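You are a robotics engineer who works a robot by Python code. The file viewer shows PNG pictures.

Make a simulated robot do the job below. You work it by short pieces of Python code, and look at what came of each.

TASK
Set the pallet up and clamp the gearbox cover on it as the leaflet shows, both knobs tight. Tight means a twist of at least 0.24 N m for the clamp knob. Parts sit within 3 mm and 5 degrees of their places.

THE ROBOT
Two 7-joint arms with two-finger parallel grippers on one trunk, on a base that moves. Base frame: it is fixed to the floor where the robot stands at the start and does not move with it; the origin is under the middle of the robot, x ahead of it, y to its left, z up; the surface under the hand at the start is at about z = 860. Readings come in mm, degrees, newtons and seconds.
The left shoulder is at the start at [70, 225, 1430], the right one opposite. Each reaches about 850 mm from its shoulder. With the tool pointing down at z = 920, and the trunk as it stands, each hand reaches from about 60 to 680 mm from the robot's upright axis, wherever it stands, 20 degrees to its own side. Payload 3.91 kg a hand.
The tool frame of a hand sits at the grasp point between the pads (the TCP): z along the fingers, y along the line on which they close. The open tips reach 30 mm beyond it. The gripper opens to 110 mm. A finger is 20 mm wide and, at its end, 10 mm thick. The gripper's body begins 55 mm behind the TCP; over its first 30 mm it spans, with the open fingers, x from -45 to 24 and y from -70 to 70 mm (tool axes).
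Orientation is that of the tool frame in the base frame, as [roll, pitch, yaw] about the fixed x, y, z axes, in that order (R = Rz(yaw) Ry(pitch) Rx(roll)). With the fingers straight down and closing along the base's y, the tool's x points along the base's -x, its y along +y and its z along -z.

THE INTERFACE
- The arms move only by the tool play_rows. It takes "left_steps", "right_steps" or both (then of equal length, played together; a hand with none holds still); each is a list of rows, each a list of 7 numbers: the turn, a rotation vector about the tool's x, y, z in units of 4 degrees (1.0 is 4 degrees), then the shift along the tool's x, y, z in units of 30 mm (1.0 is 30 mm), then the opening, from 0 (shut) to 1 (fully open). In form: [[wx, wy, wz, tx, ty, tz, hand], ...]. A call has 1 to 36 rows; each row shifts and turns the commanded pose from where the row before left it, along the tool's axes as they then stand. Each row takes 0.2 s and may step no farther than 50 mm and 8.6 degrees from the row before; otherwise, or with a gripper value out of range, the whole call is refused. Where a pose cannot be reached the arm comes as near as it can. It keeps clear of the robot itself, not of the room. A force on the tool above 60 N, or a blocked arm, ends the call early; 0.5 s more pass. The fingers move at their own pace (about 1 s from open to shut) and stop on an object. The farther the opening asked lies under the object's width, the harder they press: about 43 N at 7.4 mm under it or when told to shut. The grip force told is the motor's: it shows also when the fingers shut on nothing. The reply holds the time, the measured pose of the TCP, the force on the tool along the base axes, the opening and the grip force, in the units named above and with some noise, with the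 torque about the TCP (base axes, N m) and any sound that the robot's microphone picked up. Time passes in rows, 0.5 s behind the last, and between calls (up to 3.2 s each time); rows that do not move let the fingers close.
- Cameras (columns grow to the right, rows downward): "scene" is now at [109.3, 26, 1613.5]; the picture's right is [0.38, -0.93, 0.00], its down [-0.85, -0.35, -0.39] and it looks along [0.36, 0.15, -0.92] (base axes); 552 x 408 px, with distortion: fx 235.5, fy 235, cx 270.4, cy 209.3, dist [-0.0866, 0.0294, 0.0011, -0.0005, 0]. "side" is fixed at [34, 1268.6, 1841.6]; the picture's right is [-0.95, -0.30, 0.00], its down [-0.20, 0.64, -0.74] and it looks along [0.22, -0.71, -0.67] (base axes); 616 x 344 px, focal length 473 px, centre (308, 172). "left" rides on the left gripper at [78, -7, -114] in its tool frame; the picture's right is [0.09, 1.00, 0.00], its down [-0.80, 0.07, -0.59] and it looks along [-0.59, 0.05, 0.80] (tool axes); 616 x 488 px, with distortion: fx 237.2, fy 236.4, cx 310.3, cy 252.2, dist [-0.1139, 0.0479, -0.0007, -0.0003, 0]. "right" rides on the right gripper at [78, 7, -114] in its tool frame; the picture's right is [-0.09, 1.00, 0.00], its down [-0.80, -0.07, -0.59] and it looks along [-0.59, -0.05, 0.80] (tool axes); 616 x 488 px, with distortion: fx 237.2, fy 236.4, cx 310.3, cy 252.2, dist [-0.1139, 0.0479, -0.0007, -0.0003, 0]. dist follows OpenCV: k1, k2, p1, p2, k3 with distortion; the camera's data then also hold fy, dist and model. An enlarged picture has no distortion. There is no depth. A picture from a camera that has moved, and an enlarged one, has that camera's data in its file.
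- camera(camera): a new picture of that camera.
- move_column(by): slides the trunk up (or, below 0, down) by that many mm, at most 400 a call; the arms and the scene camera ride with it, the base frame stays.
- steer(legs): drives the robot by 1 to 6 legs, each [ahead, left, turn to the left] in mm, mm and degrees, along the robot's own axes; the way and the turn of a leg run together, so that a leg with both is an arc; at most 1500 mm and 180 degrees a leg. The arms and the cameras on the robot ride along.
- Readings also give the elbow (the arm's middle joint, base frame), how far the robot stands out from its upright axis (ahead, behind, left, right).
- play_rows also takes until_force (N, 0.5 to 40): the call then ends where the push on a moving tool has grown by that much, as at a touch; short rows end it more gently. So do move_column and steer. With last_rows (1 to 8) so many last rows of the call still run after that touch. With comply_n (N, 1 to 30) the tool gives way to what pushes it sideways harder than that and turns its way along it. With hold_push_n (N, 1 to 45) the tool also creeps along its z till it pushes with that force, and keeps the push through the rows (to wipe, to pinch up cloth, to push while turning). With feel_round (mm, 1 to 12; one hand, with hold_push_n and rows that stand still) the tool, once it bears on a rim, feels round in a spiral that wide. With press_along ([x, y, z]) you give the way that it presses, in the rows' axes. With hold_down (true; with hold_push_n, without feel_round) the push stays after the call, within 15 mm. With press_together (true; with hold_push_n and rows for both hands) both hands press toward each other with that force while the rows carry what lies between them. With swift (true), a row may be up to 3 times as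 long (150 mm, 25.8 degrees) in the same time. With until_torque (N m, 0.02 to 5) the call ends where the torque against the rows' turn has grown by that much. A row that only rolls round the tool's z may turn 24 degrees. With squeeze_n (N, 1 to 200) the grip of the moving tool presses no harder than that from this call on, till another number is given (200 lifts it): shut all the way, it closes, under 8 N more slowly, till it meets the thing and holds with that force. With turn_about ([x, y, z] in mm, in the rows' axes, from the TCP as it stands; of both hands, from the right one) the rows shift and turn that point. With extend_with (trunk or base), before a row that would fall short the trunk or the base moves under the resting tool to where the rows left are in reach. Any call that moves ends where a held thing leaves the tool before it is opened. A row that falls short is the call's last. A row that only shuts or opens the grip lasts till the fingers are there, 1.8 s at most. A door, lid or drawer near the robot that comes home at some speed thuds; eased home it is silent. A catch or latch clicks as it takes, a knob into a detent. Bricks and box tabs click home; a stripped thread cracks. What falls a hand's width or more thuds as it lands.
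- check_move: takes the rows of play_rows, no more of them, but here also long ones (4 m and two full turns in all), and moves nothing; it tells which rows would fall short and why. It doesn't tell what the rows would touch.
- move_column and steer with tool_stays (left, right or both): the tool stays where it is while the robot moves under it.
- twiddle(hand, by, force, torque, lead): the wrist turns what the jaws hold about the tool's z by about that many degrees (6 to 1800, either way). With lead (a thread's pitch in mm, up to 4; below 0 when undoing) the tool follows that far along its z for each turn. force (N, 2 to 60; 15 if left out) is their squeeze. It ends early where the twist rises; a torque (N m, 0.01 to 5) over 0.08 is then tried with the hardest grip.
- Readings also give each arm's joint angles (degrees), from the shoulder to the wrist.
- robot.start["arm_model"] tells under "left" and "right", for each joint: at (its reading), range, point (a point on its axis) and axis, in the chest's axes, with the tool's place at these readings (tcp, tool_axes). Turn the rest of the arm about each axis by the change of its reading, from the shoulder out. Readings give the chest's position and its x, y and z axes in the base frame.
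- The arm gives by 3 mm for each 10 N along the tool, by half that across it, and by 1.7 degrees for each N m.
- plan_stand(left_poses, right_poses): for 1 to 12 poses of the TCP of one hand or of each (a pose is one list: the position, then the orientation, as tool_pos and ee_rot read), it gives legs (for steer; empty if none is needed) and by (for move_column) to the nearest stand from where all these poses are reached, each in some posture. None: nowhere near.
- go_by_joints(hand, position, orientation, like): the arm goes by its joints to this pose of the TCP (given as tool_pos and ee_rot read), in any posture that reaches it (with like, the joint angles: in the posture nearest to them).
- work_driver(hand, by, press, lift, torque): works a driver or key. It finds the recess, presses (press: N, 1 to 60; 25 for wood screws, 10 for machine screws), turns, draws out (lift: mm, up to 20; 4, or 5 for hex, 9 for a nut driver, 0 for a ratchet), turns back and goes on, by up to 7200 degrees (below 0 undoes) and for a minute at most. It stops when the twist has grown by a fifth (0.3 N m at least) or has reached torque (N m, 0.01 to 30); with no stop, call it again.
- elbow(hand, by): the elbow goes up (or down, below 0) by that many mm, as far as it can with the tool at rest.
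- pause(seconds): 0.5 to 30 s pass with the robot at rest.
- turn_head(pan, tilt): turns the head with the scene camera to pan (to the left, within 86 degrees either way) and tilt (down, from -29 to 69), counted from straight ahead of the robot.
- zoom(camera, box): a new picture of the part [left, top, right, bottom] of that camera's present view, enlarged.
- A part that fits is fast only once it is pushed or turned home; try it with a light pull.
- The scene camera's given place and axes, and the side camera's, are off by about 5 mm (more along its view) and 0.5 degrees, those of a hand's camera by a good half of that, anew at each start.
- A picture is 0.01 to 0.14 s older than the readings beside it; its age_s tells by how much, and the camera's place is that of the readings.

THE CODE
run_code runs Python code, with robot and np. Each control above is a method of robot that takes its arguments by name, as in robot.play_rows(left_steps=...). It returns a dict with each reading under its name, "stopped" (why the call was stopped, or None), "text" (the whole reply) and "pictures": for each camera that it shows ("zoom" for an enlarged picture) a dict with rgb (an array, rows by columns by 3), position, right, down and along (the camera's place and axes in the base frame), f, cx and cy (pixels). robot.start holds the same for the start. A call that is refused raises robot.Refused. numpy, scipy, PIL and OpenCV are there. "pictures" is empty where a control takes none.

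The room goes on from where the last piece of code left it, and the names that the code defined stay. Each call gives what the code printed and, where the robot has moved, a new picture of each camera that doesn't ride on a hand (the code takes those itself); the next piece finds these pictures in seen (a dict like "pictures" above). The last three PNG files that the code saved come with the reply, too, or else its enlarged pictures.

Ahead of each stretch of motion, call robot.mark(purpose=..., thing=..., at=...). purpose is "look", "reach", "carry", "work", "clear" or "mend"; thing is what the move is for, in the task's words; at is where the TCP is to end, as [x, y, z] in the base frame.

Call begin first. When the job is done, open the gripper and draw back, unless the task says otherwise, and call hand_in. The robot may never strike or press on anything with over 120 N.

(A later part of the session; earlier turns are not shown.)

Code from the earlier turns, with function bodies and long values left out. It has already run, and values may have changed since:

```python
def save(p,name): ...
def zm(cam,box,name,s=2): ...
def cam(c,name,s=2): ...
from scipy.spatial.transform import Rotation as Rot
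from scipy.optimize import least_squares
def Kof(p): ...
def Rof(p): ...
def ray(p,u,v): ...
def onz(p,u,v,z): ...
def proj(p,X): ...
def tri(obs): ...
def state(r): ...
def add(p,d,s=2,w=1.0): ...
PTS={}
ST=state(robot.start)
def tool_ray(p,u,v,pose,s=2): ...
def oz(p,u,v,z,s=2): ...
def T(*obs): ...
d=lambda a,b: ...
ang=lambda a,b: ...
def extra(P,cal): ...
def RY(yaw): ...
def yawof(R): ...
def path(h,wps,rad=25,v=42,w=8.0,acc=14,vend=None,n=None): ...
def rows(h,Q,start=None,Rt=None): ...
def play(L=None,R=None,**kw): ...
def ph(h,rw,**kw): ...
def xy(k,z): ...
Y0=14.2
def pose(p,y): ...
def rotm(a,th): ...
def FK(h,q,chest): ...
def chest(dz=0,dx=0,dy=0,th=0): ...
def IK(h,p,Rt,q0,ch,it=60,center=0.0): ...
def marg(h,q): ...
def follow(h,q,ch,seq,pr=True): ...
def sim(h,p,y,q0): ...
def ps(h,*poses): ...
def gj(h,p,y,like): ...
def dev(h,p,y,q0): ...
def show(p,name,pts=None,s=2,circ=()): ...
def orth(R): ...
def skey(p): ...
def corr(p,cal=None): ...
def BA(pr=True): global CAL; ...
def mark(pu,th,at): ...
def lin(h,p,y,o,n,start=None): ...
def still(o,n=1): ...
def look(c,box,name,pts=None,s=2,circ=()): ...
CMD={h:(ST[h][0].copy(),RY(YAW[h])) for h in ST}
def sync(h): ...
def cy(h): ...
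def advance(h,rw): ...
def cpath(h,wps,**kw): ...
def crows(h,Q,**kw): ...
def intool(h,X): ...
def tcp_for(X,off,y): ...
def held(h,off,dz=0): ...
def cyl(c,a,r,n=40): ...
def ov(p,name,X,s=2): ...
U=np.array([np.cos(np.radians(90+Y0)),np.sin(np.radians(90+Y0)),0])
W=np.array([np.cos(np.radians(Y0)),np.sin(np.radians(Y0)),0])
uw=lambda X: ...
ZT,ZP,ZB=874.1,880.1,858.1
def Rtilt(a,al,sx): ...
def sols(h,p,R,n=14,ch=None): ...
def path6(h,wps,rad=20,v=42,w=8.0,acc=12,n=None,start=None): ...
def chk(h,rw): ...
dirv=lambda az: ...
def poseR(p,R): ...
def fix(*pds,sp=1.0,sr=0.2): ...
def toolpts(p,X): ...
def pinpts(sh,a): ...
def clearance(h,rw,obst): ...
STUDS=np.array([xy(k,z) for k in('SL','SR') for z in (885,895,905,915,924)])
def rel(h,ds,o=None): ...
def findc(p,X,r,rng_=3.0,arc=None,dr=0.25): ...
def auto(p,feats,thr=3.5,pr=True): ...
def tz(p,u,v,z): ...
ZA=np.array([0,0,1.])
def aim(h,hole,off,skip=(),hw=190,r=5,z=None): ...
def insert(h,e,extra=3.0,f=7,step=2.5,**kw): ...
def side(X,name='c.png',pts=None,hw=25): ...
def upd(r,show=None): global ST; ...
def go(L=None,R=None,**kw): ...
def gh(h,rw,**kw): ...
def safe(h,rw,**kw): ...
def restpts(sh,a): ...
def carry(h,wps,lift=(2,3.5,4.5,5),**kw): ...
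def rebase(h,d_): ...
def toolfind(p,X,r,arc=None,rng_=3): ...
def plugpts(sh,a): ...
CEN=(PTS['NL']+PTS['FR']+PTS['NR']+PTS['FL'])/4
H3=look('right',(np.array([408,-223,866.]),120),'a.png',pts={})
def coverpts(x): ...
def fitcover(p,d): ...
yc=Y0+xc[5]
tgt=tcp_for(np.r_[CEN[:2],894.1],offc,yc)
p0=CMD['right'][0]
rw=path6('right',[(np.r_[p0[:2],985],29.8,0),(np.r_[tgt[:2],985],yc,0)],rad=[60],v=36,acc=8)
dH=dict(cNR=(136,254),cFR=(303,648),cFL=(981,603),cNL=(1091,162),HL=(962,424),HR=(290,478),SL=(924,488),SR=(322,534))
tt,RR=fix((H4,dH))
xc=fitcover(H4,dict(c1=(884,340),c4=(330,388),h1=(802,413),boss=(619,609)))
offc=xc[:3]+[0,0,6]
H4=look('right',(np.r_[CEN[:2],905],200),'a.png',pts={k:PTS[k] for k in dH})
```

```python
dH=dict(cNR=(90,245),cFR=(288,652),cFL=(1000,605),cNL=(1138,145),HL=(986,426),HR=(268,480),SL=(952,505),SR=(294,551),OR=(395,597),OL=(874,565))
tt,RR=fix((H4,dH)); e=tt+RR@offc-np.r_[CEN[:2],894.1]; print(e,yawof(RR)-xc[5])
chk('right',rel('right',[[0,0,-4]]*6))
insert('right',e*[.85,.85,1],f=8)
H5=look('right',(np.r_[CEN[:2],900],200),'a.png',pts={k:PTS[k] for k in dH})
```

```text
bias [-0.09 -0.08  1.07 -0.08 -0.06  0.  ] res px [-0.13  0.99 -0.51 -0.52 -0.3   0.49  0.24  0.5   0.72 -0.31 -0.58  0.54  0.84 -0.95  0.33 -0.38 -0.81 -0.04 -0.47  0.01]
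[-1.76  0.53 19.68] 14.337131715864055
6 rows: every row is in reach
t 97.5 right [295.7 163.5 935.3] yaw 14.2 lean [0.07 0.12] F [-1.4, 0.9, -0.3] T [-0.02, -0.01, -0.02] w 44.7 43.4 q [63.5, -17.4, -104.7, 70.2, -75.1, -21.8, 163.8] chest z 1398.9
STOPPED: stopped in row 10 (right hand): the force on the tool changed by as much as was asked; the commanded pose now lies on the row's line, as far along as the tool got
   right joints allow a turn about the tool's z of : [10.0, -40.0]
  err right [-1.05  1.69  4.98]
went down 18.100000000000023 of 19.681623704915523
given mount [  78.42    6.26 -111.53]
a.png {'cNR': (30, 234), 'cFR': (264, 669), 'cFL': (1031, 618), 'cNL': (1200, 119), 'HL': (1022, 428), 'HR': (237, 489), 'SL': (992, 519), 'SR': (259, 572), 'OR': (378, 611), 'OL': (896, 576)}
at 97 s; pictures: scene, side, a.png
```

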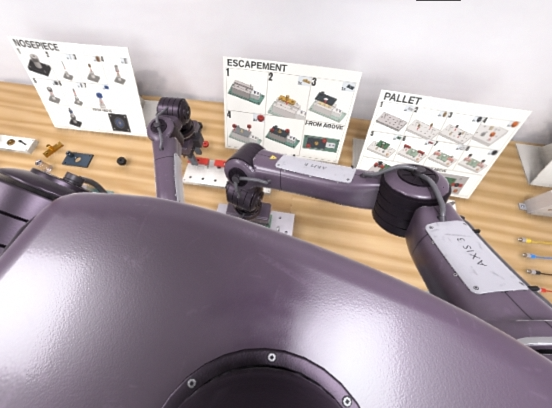

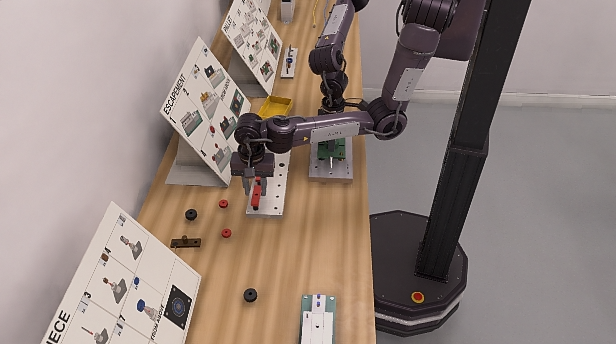

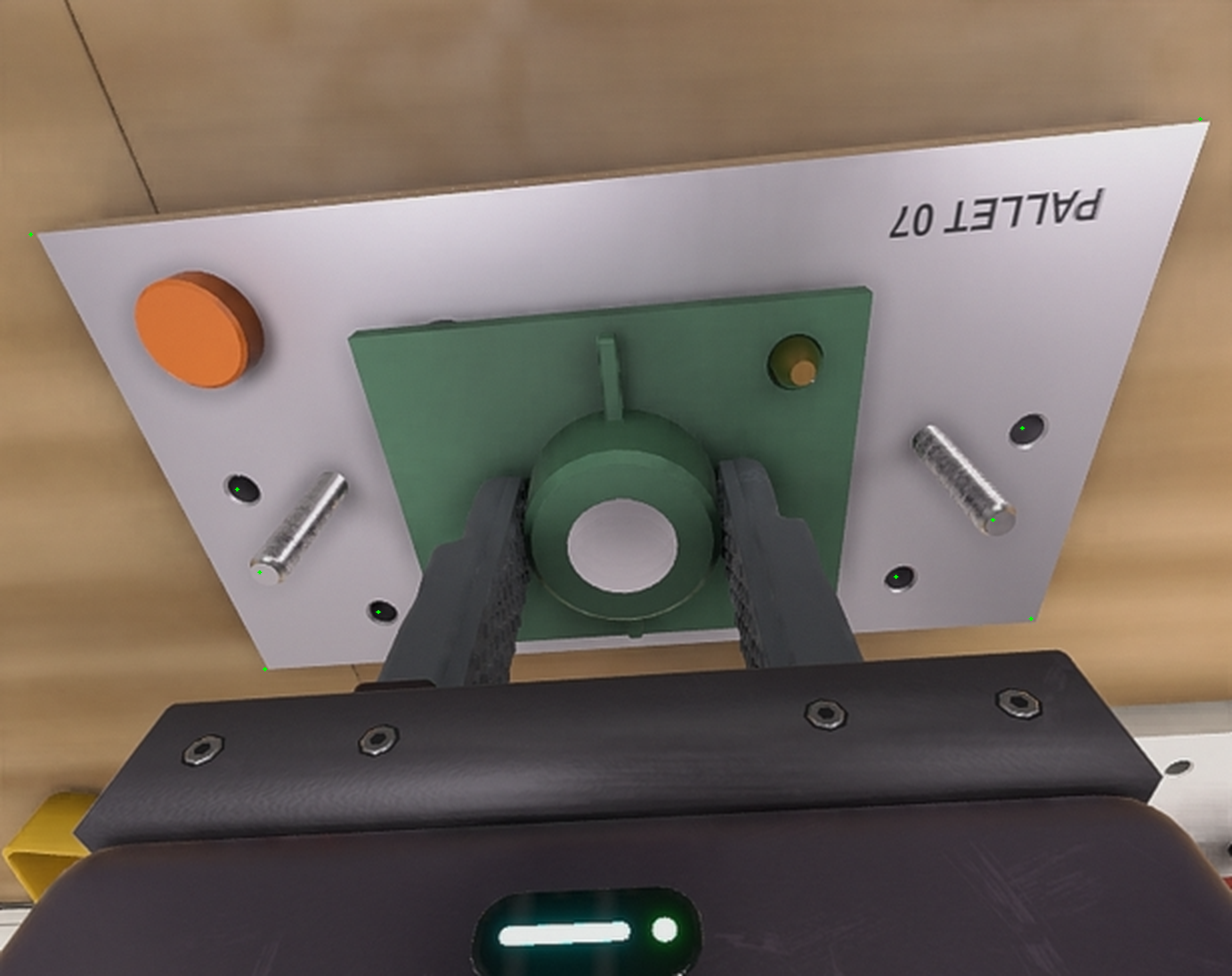

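```python
dH=dict(cNR=(37,234),cFR=(268,669),cFL=(1036,619),cNL=(1211,122),HL=(1027,430),HR=(242,489),SL=(999,521),SR=(264,573),OR=(382,611),OL=(900,578))
tt,RR=fix((H5,dH)); xc=fitcover(H5,dict(c1=(872,292),c4=(348,338),boss=(623,547))); print(tt+RR@(xc[:3]+[0,0,6])-np.r_[CEN[:2],894.1],yawof(RR)-xc[5])
H2=look('left',(PTS['cl2'],110),'b.png')
side(np.r_[CEN[:2],895],hw=35);
```

```text
bias [-0.01 -1.29 -0.38 -0.13 -0.11  0.09] res px [-0.46 -0.27  0.35 -0.47 -0.62  1.27 -1.95 -1.35  1.08 -0.23 -0.39 -0.06  0.39  1.13  0.84 -0.49  0.05  0.74  0.37 -0.03]
cover in tool [-0.86 -0.1  34.85  0.05 -0.   -0.05] [ 0.22  0.05  0.01  0.19 -0.24 -0.25  0.16 -0.01]
[ 0.88  0.07 -0.02] 14.342915546937856
given mount [  78.42   -4.57 -113.06]
b.png {'pin2': (251, 845), 'rest1': (248, 563), 'cl1': (572, 974), 'cl2': (617, 499), 'c1b': (523, 818), 'c1c': (655, 829), 'rest2': (217, 274), 'ts1': (121, 88), 'tr1': (269, 523), 'tp1': (302, 913)}
at 97 s; pictures: b.png, c.png
```

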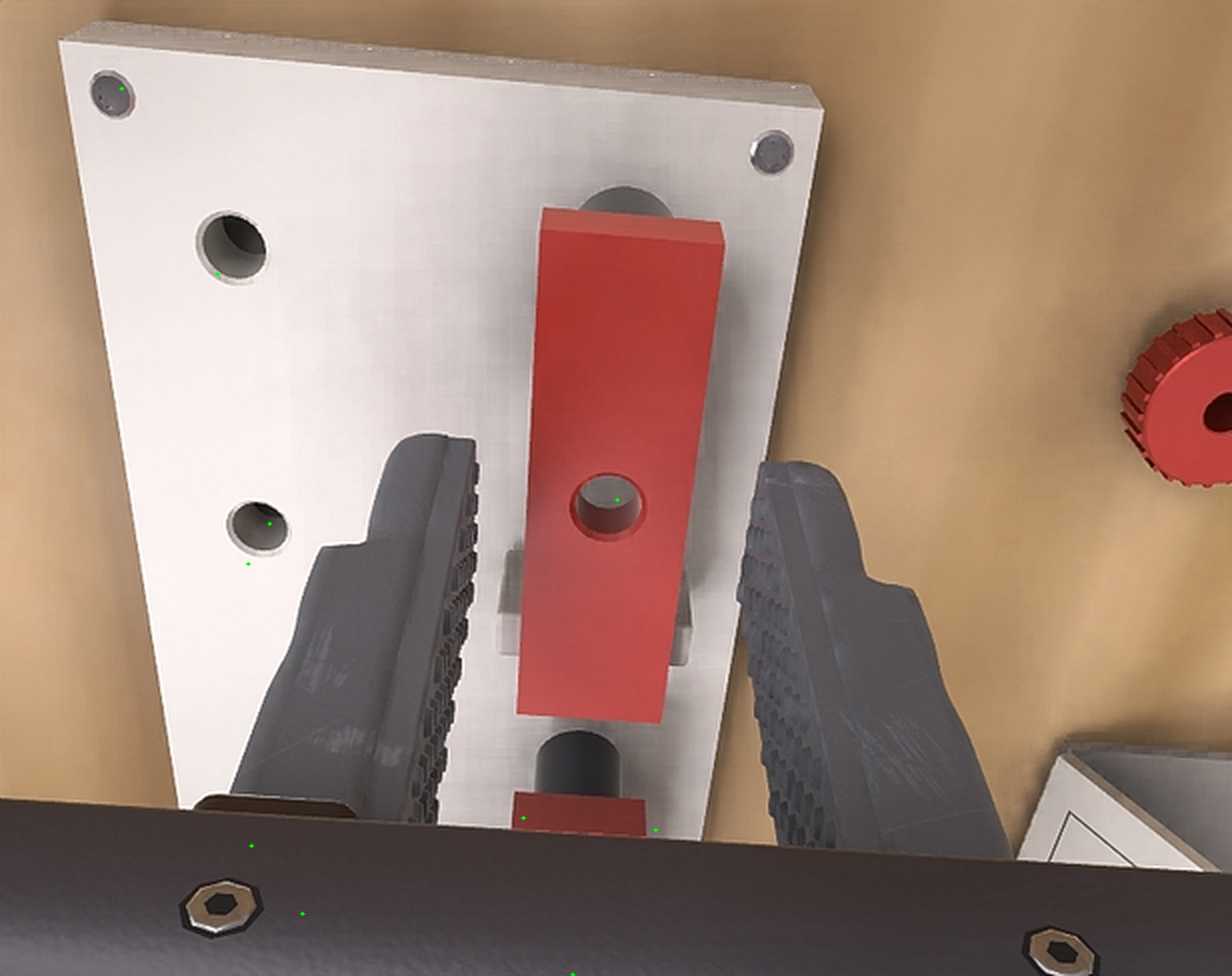

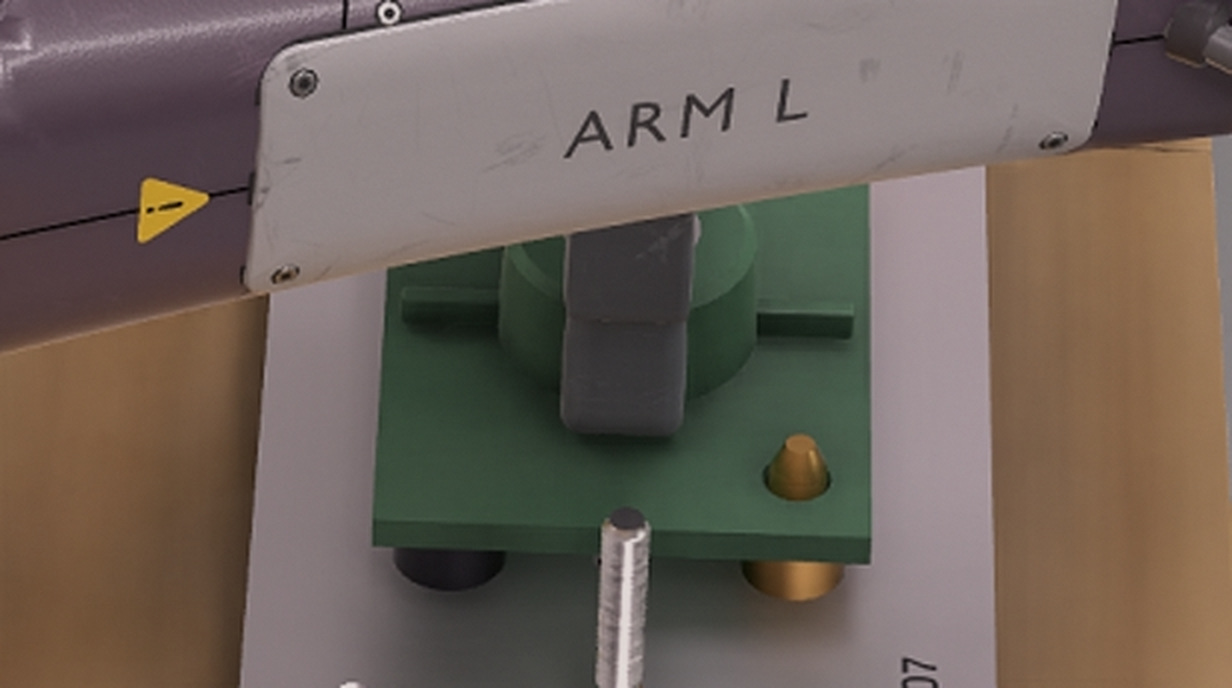

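```python
PTS['tr2']=xy('rest2',ZT); PTS['tr1']=xy('rest1',ZT)
tt,RR=fix((H2,dict(cl2=(608,507),ts1=(112,94),tr1=(259,528),tr2=(232,247),c1b=(512,816),c1c=(646,824)))); d_=xy('cl2',921)-tt; print(d_)
cs=[oz(H2,u,v,903.2) for u,v in ((540,230),(725,244),(662,723),(517,713))]; print(np.array([uw(c)-uw(PTS['cl2']) for c in cs]))
mark('clear','gearbox cover',[360,-170,985])
go(R=still(60))
p0=CMD['right'][0]
for end,ye in (([360,-170,985],Y0),([380,-190,985],30)):
    rr=path6('right',[(np.r_[p0[:2],975],Y0,60),(end,ye,60)],rad=[12])
    rl=path6('left',[(CMD['left'][0]+d_*[.7,.7,1],Y0-90,34)],n=len(rr))
    print(robot.check_move(left_steps=rl,right_steps=rr)['text'],clearance('right',rr,STUDS))
```

```text
bias [ 0.78  1.68  1.04 -0.16 -0.37  0.04] res px [-2.12 -3.75 -0.02  1.44  0.1  -4.14  0.82  0.04  2.33  1.63 -0.34  5.05]
[  0.43  -2.76 -21.14]
[[ 35.53 -10.78  -0.1 ]
 [ 35.72  11.36  -0.1 ]
 [-37.02  11.7   -0.1 ]
 [-36.88 -10.57  -0.1 ]]
t 98.0 right [296.5 161.1 934.3] yaw 14.2 lean [0.07 0.12] F [0.1, -0.3, 0.1] T [-0.01, 0.01, 0.01] w 59.6 0.1 q [63.5, -17.3, -104.7, 70.4, -75.2, -21.9, 163.9] chest z 1399.0
   left_mean force : [0.18, 0.01, -0.19]
   right_mean force : [-0.81, -0.15, -0.3]
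   right joints allow a turn about the tool's z of : [10.0, -40.0]
  err right [-0.25 -0.71 -1.  ]
every row is in reach [ 70.05 127.67  22.1 ]
every row is in reach [ 70.31 127.91  22.05]
at 98 s; pictures: scene, side
```

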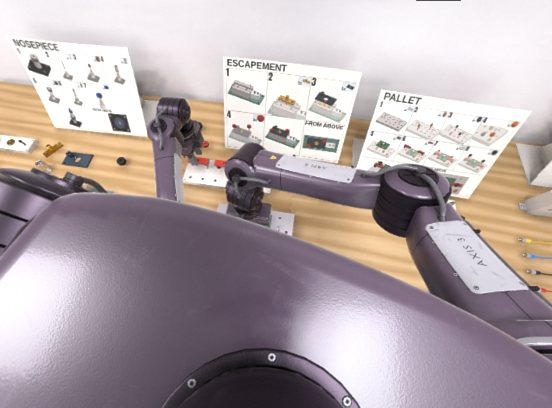

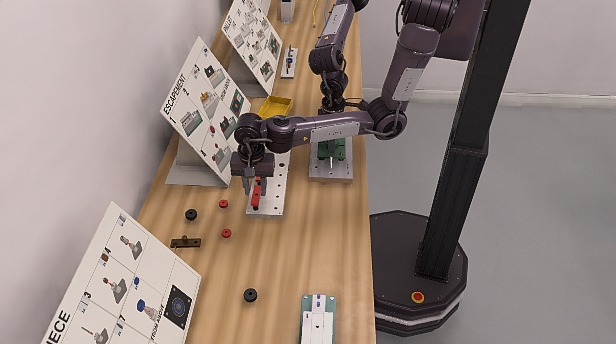

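```python
rr=path6('right',[(np.r_[p0[:2],975],Y0,60),([360,-170,985],Y0,60)],rad=[12])
rl=path6('left',[(CMD['left'][0]+d_*[.6,.6,1],Y0-90,34)],n=len(rr))
mark('reach','clamp',xy('cl2',921))
r=go(L=rl,R=rr); assert not r['stopped']
go(L=still(0))
H2=look('left',(PTS['cl2'],120),'a.png')
side(PTS['cl2']-[0,0,10],hw=35);
```

```text
t 101.6 left [437.9 434.1 919.7] yaw -75.9 lean [-0.12  0.07] F [0.4, -0.1, 0.7] T [-0.02, -0.02, 0.01] w 34.6 0.2 q [7.7, 3.6, 34.2, 85.6, -21.0, -94.1, -89.4] chest z 1400.4
t 101.6 right [ 358.9 -169.2  984.3] yaw 14.2 lean [0.07 0.12] F [-0.4, 1.1, 0.2] T [0.02, -0.01, 0.04] w 59.6 0.1 q [81.6, 45.7, -112.2, 116.0, -66.6, -17.5, 143.7] chest z 1400.4
   left joints allow a turn about the tool's z of : [130.0, -100.0]
   right joints allow a turn about the tool's z of : [30.0, -320.0]
  err left [-0.27  1.03  0.84]
  err right [-1.1  0.8 -0.7]
t 102.4 left [437.6 433.7 918.9] yaw -75.9 lean [-0.22  0.05] F [0.1, 0.3, 0.3] T [0.02, 0.01, -0.01] w 21.7 43.6 q [7.7, 3.6, 34.2, 85.4, -20.9, -94.1, -89.3] chest z 1400.4
   left_mean force : [-0.3, -0.14, -0.11]
   right_mean force : [-0.19, 0.14, 0.16]
   left joints allow a turn about the tool's z of : [130.0, -100.0]
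  err left [-0.57  0.63  0.04]
given mount [  78.18   -5.04 -115.15]
a.png {'pin2': (248, 831), 'rest1': (242, 551), 'cl1': (572, 953), 'cl2': (616, 495), 'c1b': (521, 805), 'c1c': (655, 817), 'rest2': (203, 263), 'ts1': (104, 71), 'tr1': (263, 505), 'tp1': (305, 881), 'tr2': (232, 227)}
at 102 s; pictures: scene, side, a.png, c.png
```

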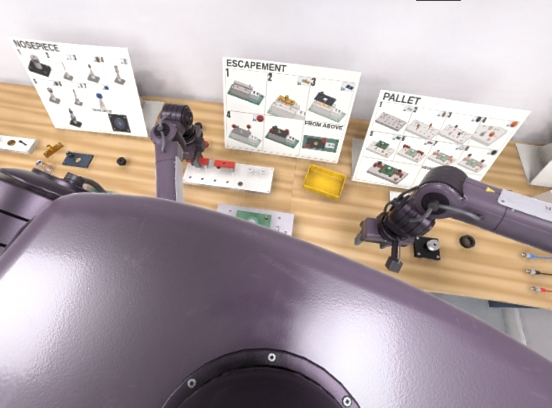

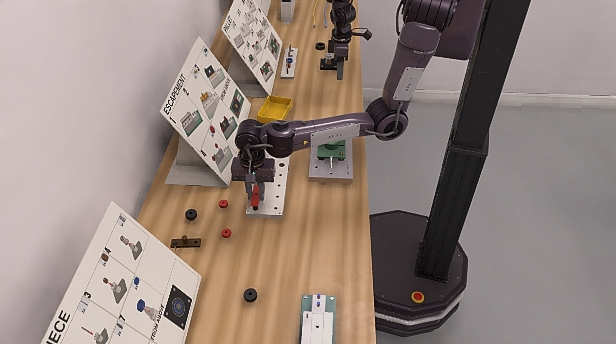

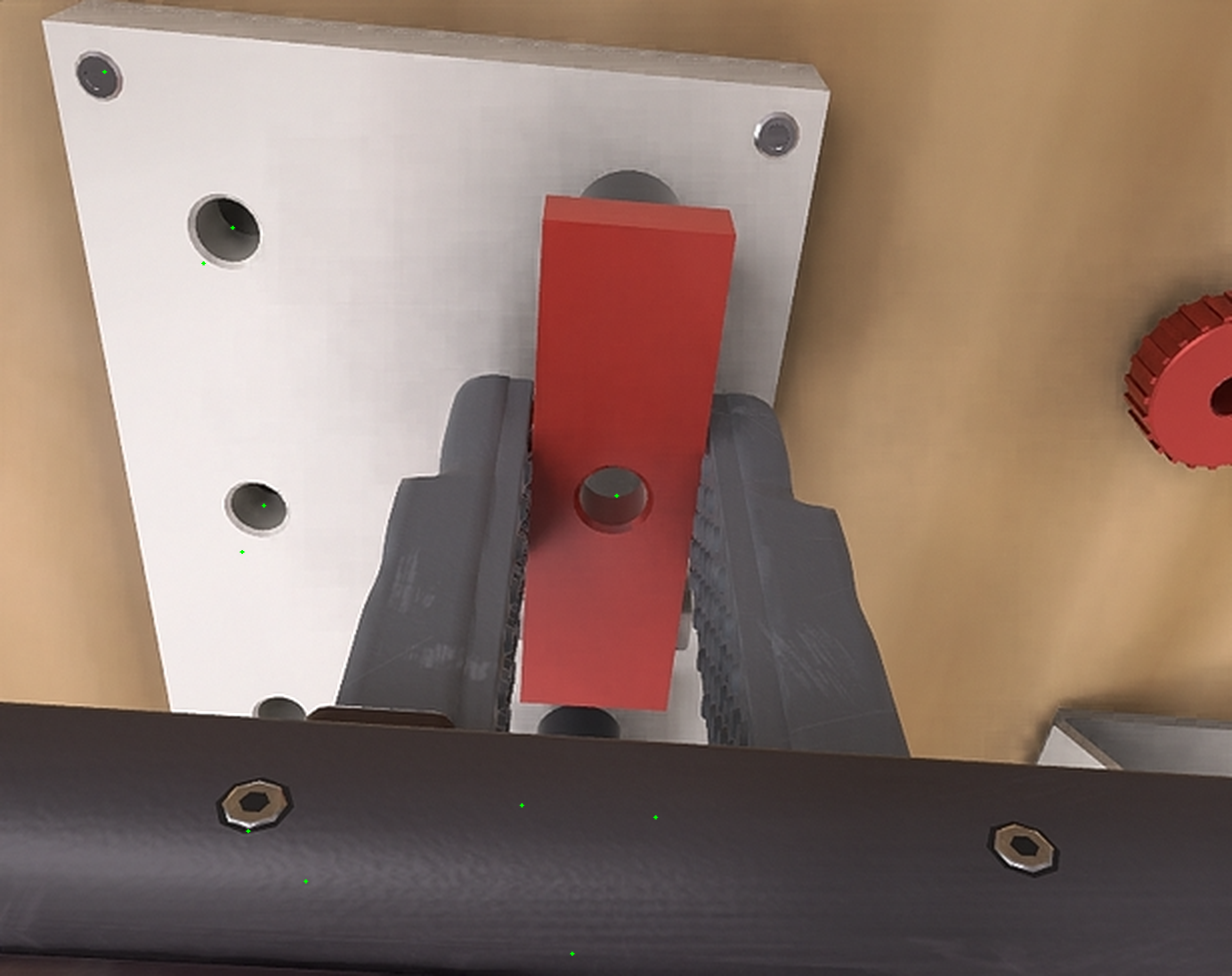

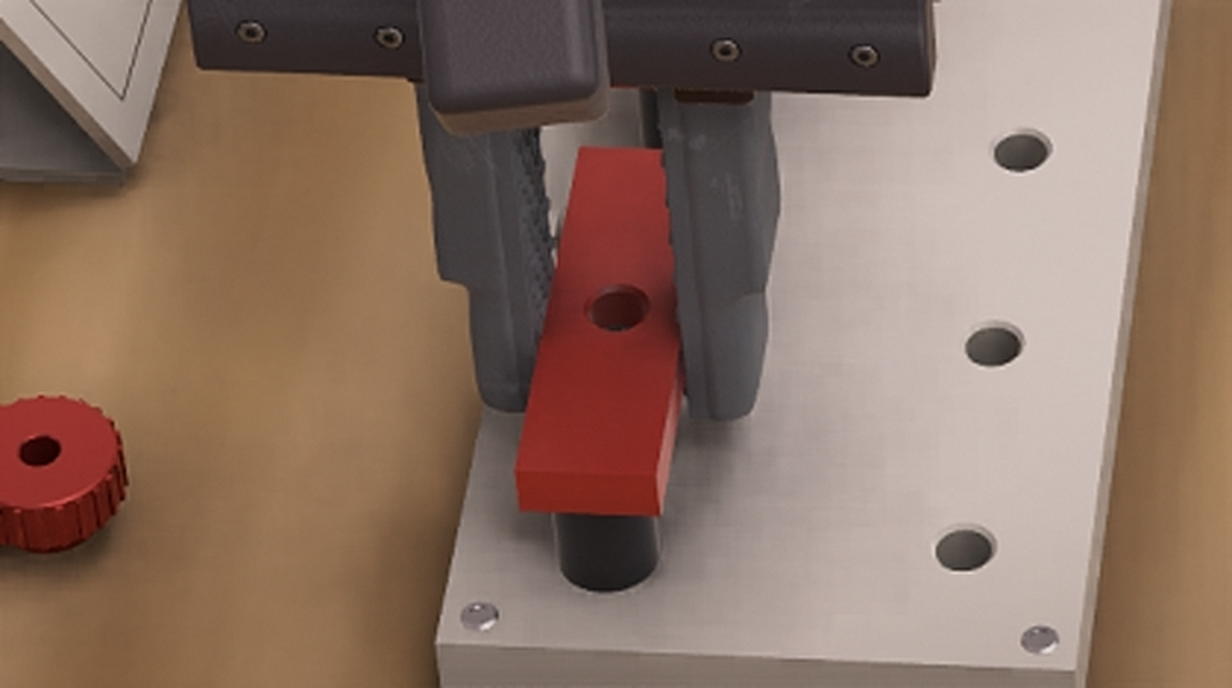

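```python
def fitclamp(p,d,z0):
    q=corr(dict(p,pose=(np.zeros(3),np.eye(3)))); M=dict(a=(36,-11,0),b=(36,11,0),c=(-36,11,0),d=(-36,-11,0),h=(0,0,0))
    f=lambda x:np.r_[(proj(q,coverpts(x)([M[k] for k in d]))*2-.5-np.array(list(d.values()))).ravel(),x[3:5]/0.7,(x[2]-z0)/0.7]
    s=least_squares(f,[0,0,z0,0,0,0]); print('clamp in tool',s.x,s.fun); return s.x
def clamppts(x,sg=1):
    F=coverpts(x); L=np.linspace(-1,1,13)
    P=[[36*a,11*b,0] for a in L for b in(-1,1)]+[[36*b,11*a,z] for a in L[::2] for b in(-1,1) for z in (0,9)]
    return F(np.vstack([P,cyl(np.zeros(3),ZA,5.3,20),cyl(np.array([26.*sg,0,29]),ZA,8,24)]))
xk=fitclamp(H2,dict(a=(542,221),b=(735,236),c=(668,709),d=(520,701),h=(612,499)),ST['left'][0][2]-903.2)
offk=coverpts(xk)([0,0,9]); yk=14.29-90+xk[5]
tgt=tcp_for(xy('SL',928.5),offk,yk); p0=CMD['left'][0]; print(tgt,yk)
mark('carry','clamp',tgt-[0,0,28.4])
safe('left',carry('left',[(np.r_[p0[:2],962],Y0-90,0),(tgt+[0,0,14],yk,0),(tgt,yk,0)],rad=[12,7],v=38,acc=9))
H3=look('left',(xy('SL',915),150),'a.png')
side(xy('SL',915),pts=toolpts(H3,clamppts(xk)),hw=35);
```

```text
clamp in tool [-0.38  0.31 16.46  0.15  0.45 -0.37] [-0.57 -0.46  0.06 -0.36 -1.23  0.17  0.61 -0.19  1.14  1.09  0.21  0.64  1.09]
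[275.84 239.88 953.96] -76.08184343431664
18 every row is in reach [ 84.96 132.25   0.  ]
t 106.5 left [275.4 238.5 955. ] yaw -75.9 lean [-0.12  0.07] F [0.3, -0.2, -2.0] T [-0.03, 0.02, 0.02] w 21.7 42.7 q [-35.0, -3.5, 4.6, 128.9, -4.7, -93.8, -77.0] chest z 1400.0
   left_mean force : [0.11, 0.14, -1.77]
   right_mean force : [-0.09, 0.33, 0.2]
   left joints allow a turn about the tool's z of : [40.0, -290.0]
  err left [-0.44 -1.38  1.04]
given mount [  77.7    -5.79 -114.95]
a.png {'PH': (441, 924), 'NR': (480, 809), 'NM': (480, 704), 'NL': (479, 576), 'MR': (582, 815), 'ML': (603, 584), 'FR': (683, 820), 'FM': (701, 718), 'FL': (724, 593), 'OR': (713, 909), 'OL': (821, 444), 'HL': (628, 306), 'SL': (618, 524), 'cNR': (380, 976), 'cFL': (974, 232), 'ts2': (1035, 800), 'HR': (569, 952), 'pinFR': (689, 896), 'cNL': (290, 170)}
at 107 s; pictures: scene, side, a.png, c.png
```

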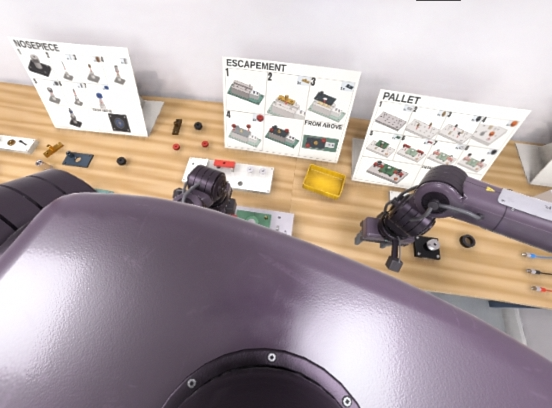

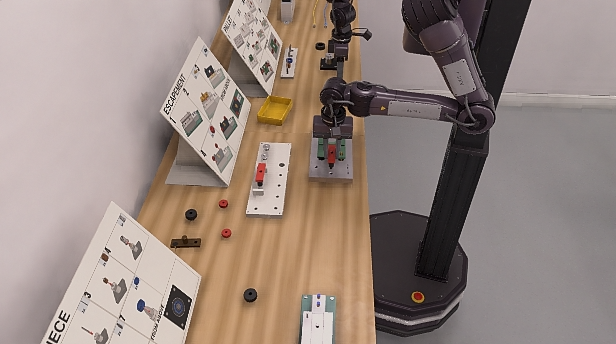

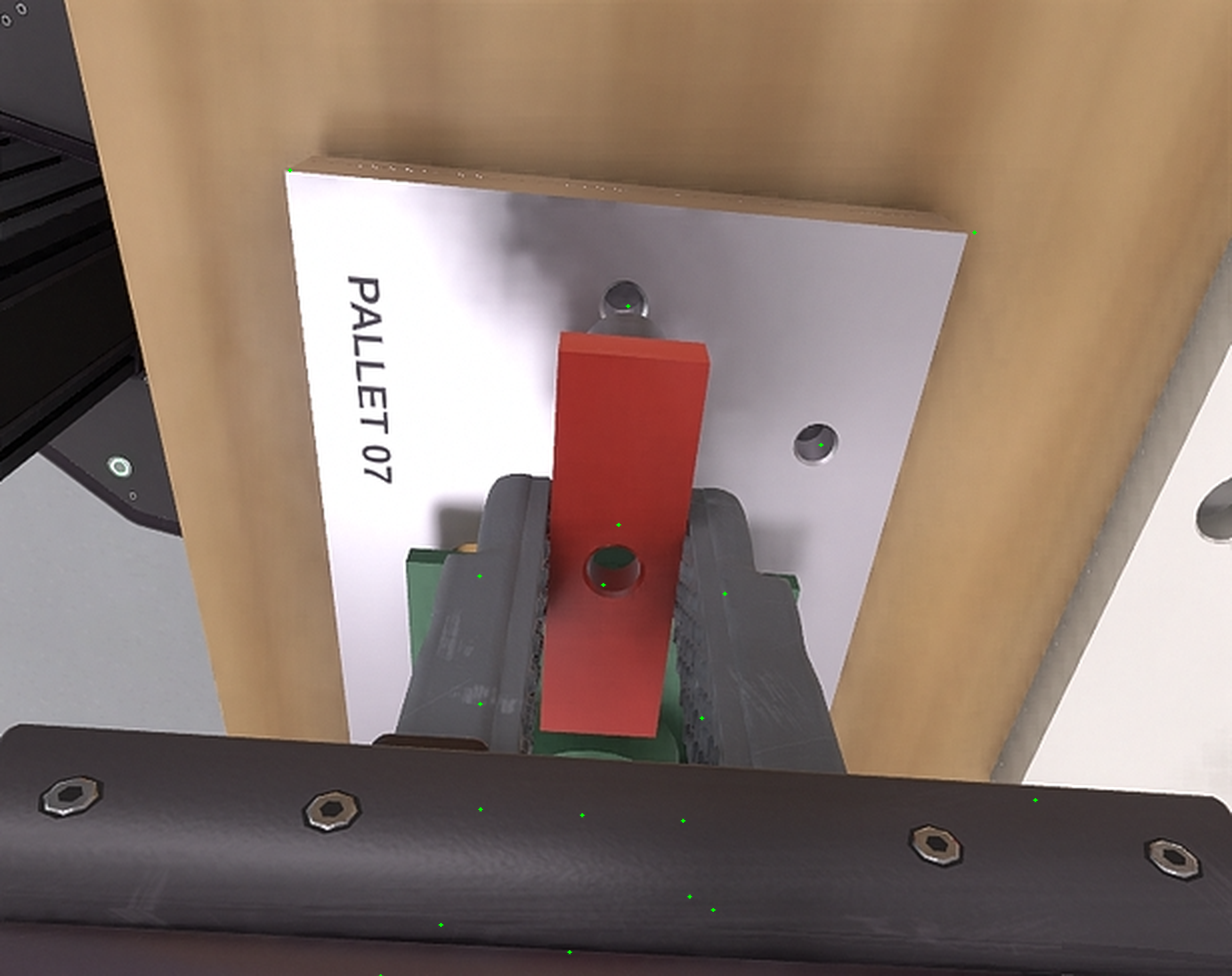

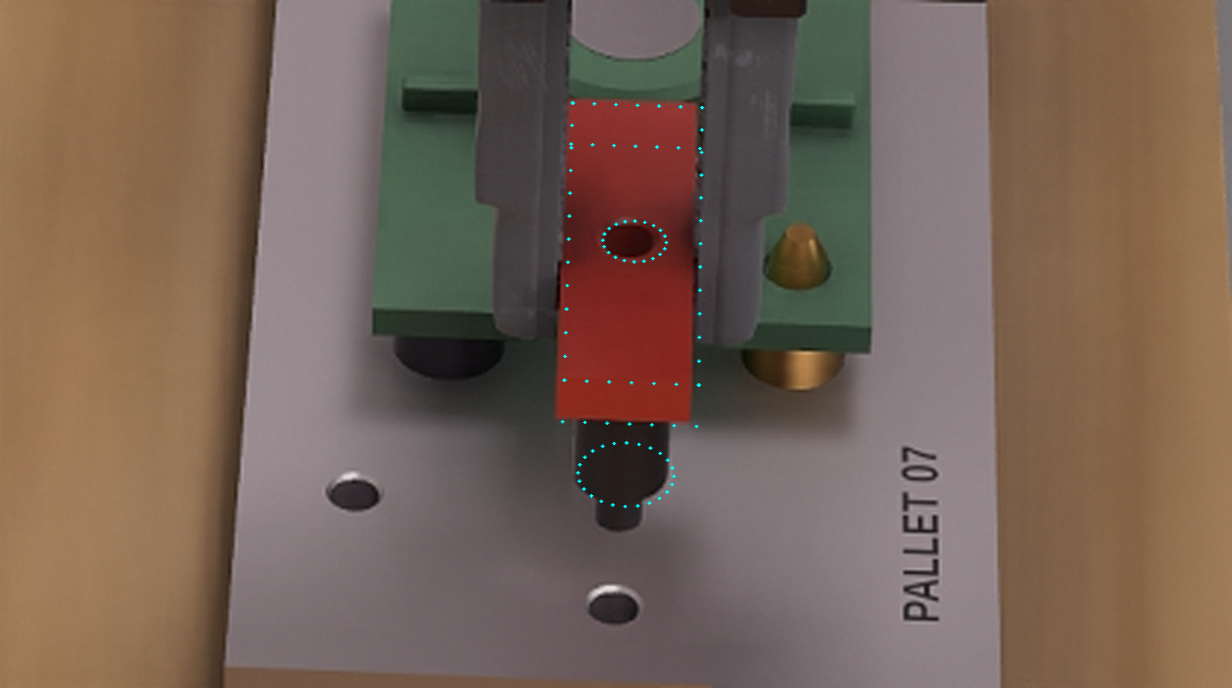

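```python
tt,RR=fix((H3,dict(cNL=(285,171),cFL=(967,233),OL=(816,444),HL=(624,305))))
xk=fitclamp(H3,dict(a=(559,351),b=(710,363),c=(656,737),d=(541,731),h=(613,571)),16.2); F=coverpts(xk)
e=tt+RR@F([0,0,9])-xy('SL',900.1); e2=tt+RR@F([26,0,29])-xy('HL',ZP); print(e,e2)
side(xy('SL',915),pts=toolpts(H3,clamppts(xk)),hw=35);
```

```text
bias [ 0.72  0.43  0.53  0.04 -0.07 -0.01] res px [ 0.48 -0.32  0.95 -0.63 -0.21  0.15 -0.95  0.95]
clamp in tool [-0.4   0.41 16.5   0.21 -0.18 -0.26] [-0.61 -0.15  0.12 -0.05 -0.21  0.21 -0.28 -0.45  1.01  0.51  0.3  -0.26  0.43]
[ 0.37 -0.99 29.92] [ 0.39 -1.15 29.9 ]
at 107 s; pictures: c.png
```

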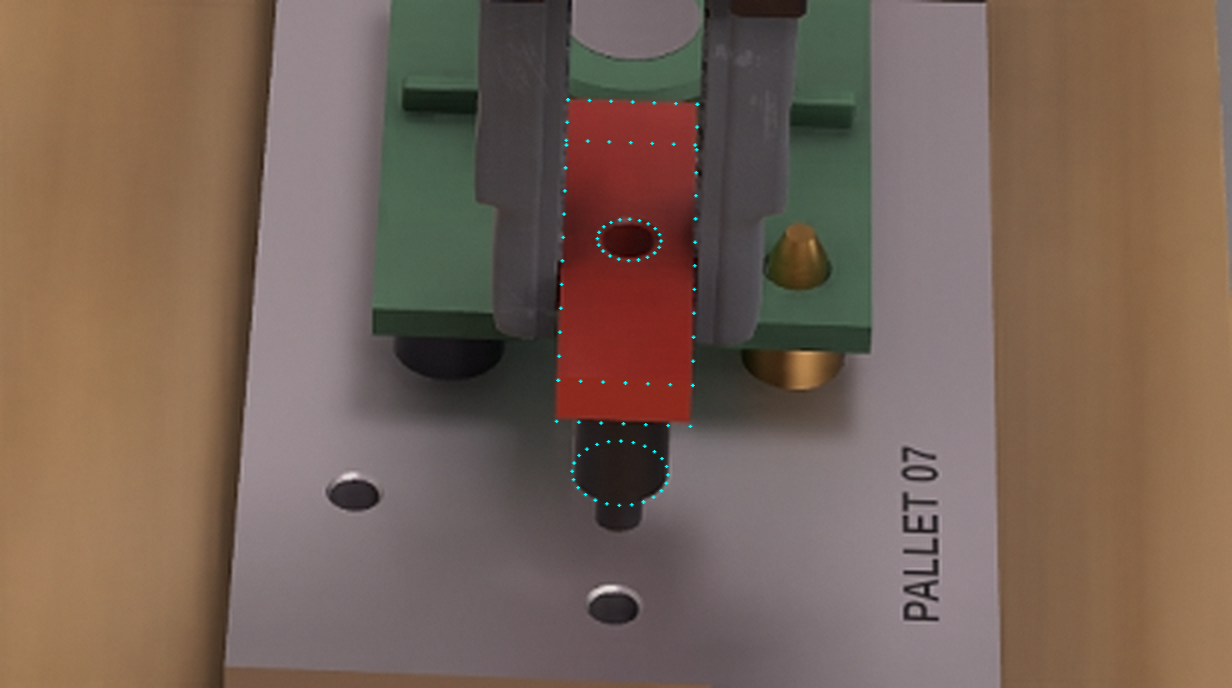

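```python
insert('left',e*[.8,.8,1],f=8,step=3)
H3=look('left',(xy('SL',905),160),'a.png')
def seatedclamp(k,sg):
    X=clamppts(np.zeros(6)); return xy(k,909.1)+np.outer(X[:,0]*sg,U)+np.outer(X[:,1],W)-np.outer(X[:,2],ZA)
side(xy('SL',905),pts=seatedclamp('SL',1),hw=35);
```

```text
t 109.2 left [274.8 238.9 925.7] yaw -76.0 lean [0.07 0.12] F [0.5, -1.4, 6.7] T [0.01, -0.03, -0.03] w 21.7 42.9 q [-35.0, -3.3, 5.0, 124.1, -5.0, -88.7, -76.9] chest z 1399.0
   left joints allow a turn about the tool's z of : [90.0, -300.0]
  err left [-0.74 -1.77  4.66]
went down 29.299999999999955 of 29.924727116178246
given mount [  78.39   -5.86 -114.57]
a.png {'PH': (436, 919), 'NR': (475, 810), 'NM': (473, 709), 'NL': (471, 583), 'MR': (579, 815), 'ML': (601, 592), 'FR': (683, 820), 'FM': (703, 722), 'FL': (728, 600), 'OR': (713, 904), 'OL': (831, 451), 'HL': (627, 309), 'SL': (618, 555), 'cNR': (376, 967), 'cFL': (1001, 231), 'ts2': (1043, 796), 'HR': (567, 943), 'pinFR': (691, 906), 'cNL': (259, 167)}
at 109 s; pictures: scene, side, a.png, c.png
```

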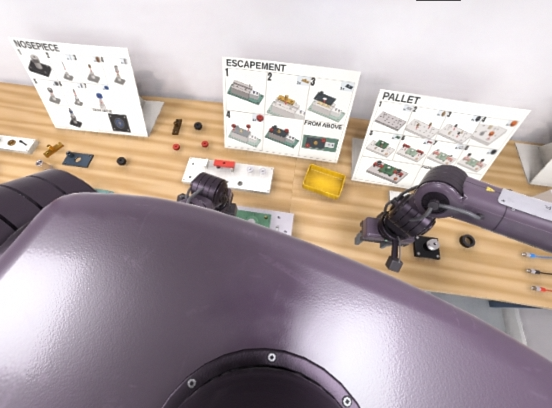

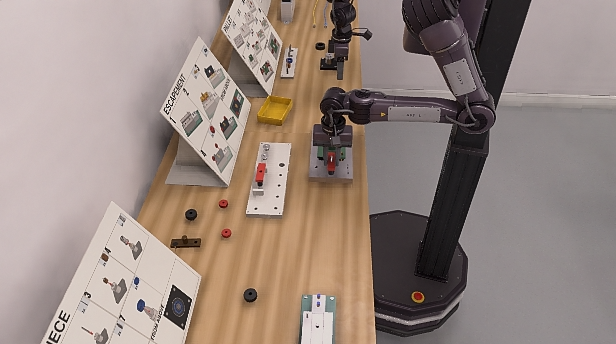

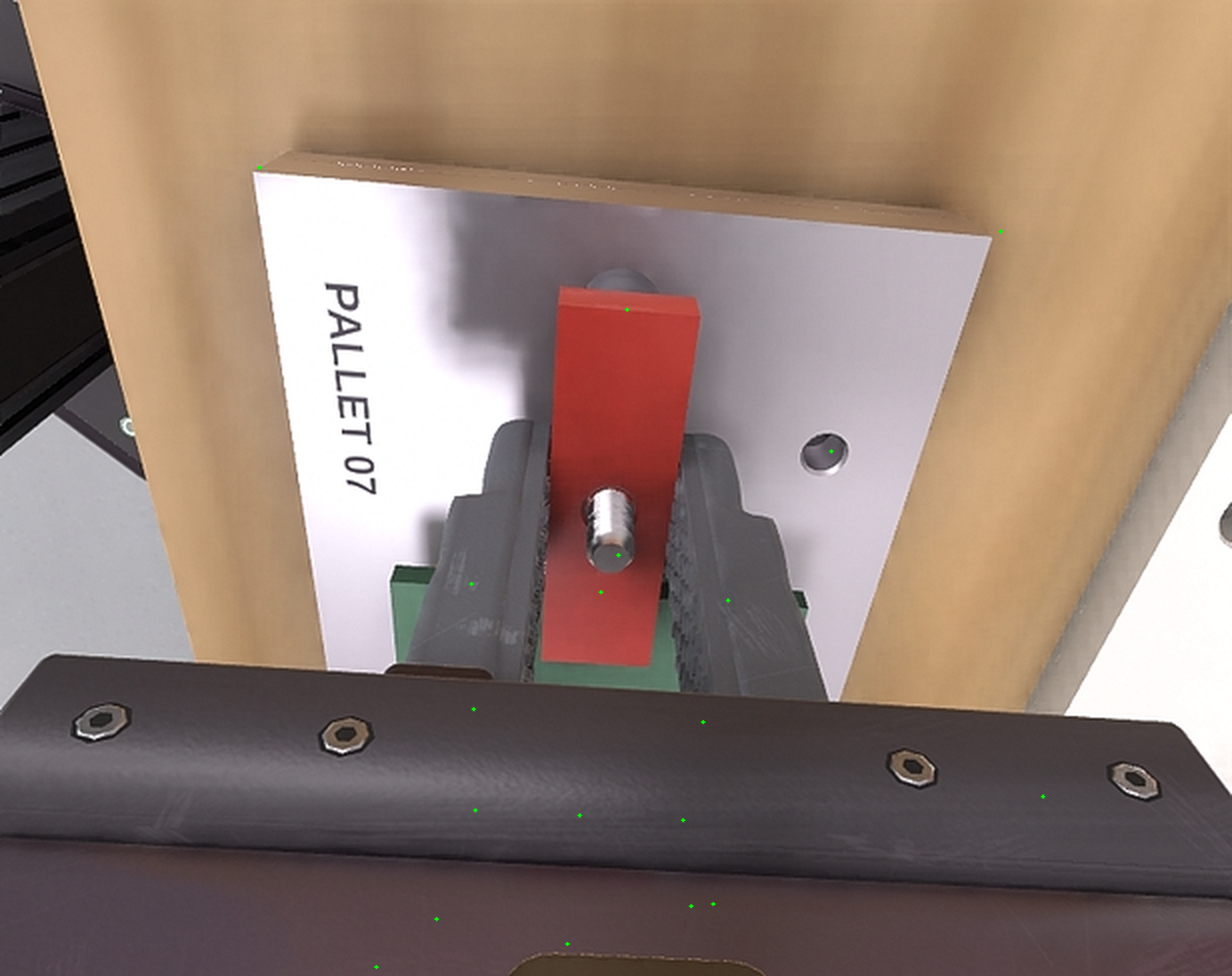

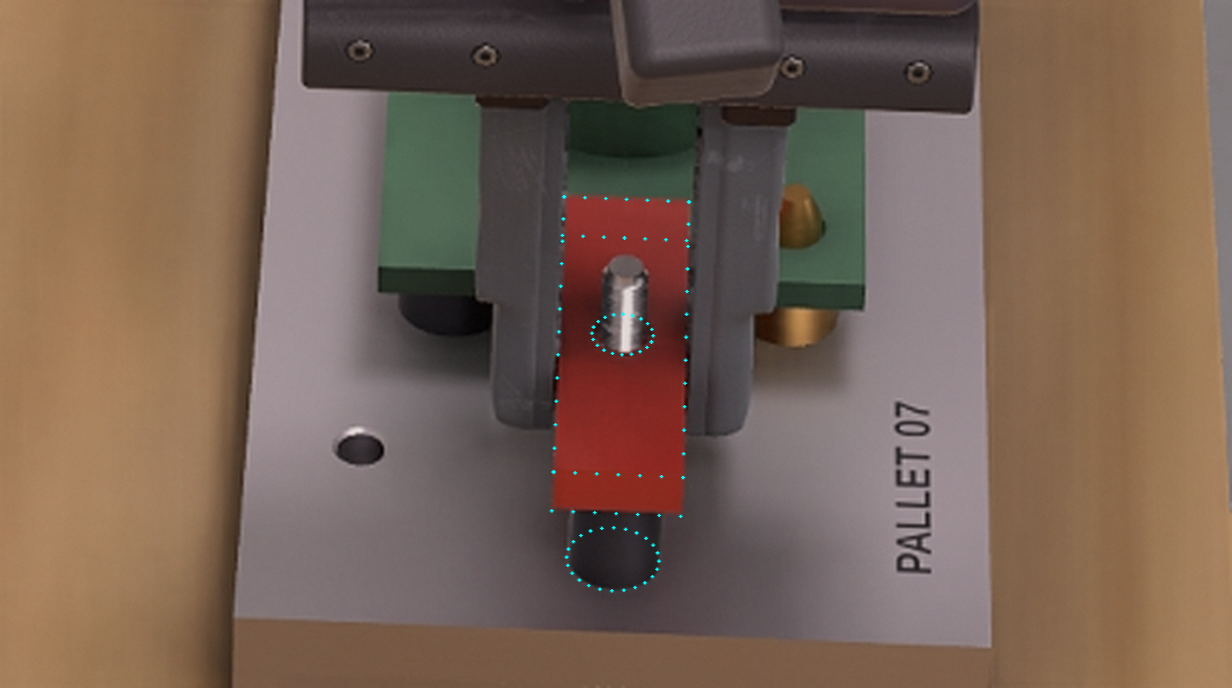

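```python
mark('clear','clamp',ST['left'][0]); go(L=rel('left',[[0,0,3.3]])+still(34))
rebase('left',[0.3,-0.3,1.2])
p0=CMD['left'][0]; T2=xy('cl1',940)
for yy in (+90,-90):
    rw=path6('left',[(np.r_[p0[:2],964],Y0-90,34),(np.r_[T2[:2],956],Y0-90,34),(xy('cl1',920),Y0-90,34),(xy('cl1',960),Y0-90,34),([400,160,960],Y0-90+yy,34),(xy('SR',968),Y0-90+2*yy*.999,34),(xy('SR',922),Y0-90+2*yy*.999,34)],rad=[12,8,.1,10,30,5],w=9,v=50,acc=200); chk('left',rw)
mark('reach','clamp',xy('cl1',920))
safe('left',path6('left',[(np.r_[p0[:2],965],Y0-90,34),(np.r_[T2[:2],956],Y0-90,34),(T2,Y0-90,34)],rad=[10,8])+still(34))
H2=look('left',(PTS['cl1'],120),'a.png')
```

```text
t 110.1 left [275.1 240.2 927. ] yaw -76.0 lean [-0. -0.] F [-0.2, -0.3, -0.1] T [0.02, -0.05, -0.01] w 33.6 0.1 q [-35.1, -3.5, 5.2, 124.3, -5.1, -88.9, -77.1] chest z 1398.2
   left joints allow a turn about the tool's z of : [80.0, -300.0]
  err left [-0.44 -0.47  2.66]
28 rows: left hand would fall short: row 13, 14, 15, 16, 17, 18, 19, 20, 21, 22, 23, 24, 25, 26, 27, 28 (row 13: the arm would meet the robot's body; short by 5.0 mm and 2.0 degrees; another posture of the arm reaches the last pose; with extend_with the robot looks for a place from which the rows are in reach)
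28 rows: left hand would fall short: row 24, 25, 26, 27, 28 (row 24: the arm would meet the robot's body; short by 12.0 mm and 9.0 degrees; another posture of the arm reaches the last pose; with extend_with the robot looks for a place from which the rows are in reach)
11 every row is in reach [ 59.82 107.74   0.  ]
t 112.6 left [460.  341.8 940. ] yaw -76.0 lean [-0.02  0.1 ] F [0.3, 0.6, -0.1] T [0.0, -0.01, 0.0] w 33.6 0.1 q [4.7, 0.7, 18.7, 93.3, -6.5, -97.8, -88.3] chest z 1399.4
   left joints allow a turn about the tool's z of : [140.0, -80.0]
  err left [-1.47 -0.91  0.  ]
given mount [  78.66   -6.31 -114.56]
a.png {'plug': (297, 735), 'pin1': (251, 584), 'pin2': (218, 291), 'cl1': (617, 502), 'w1': (579, 872), 'c1b': (561, 240), 'c1c': (729, 256), 'c1d': (665, 702), 'c1a': (539, 690), 'tp1': (292, 502)}
at 113 s; pictures: scene, side, a.png
```

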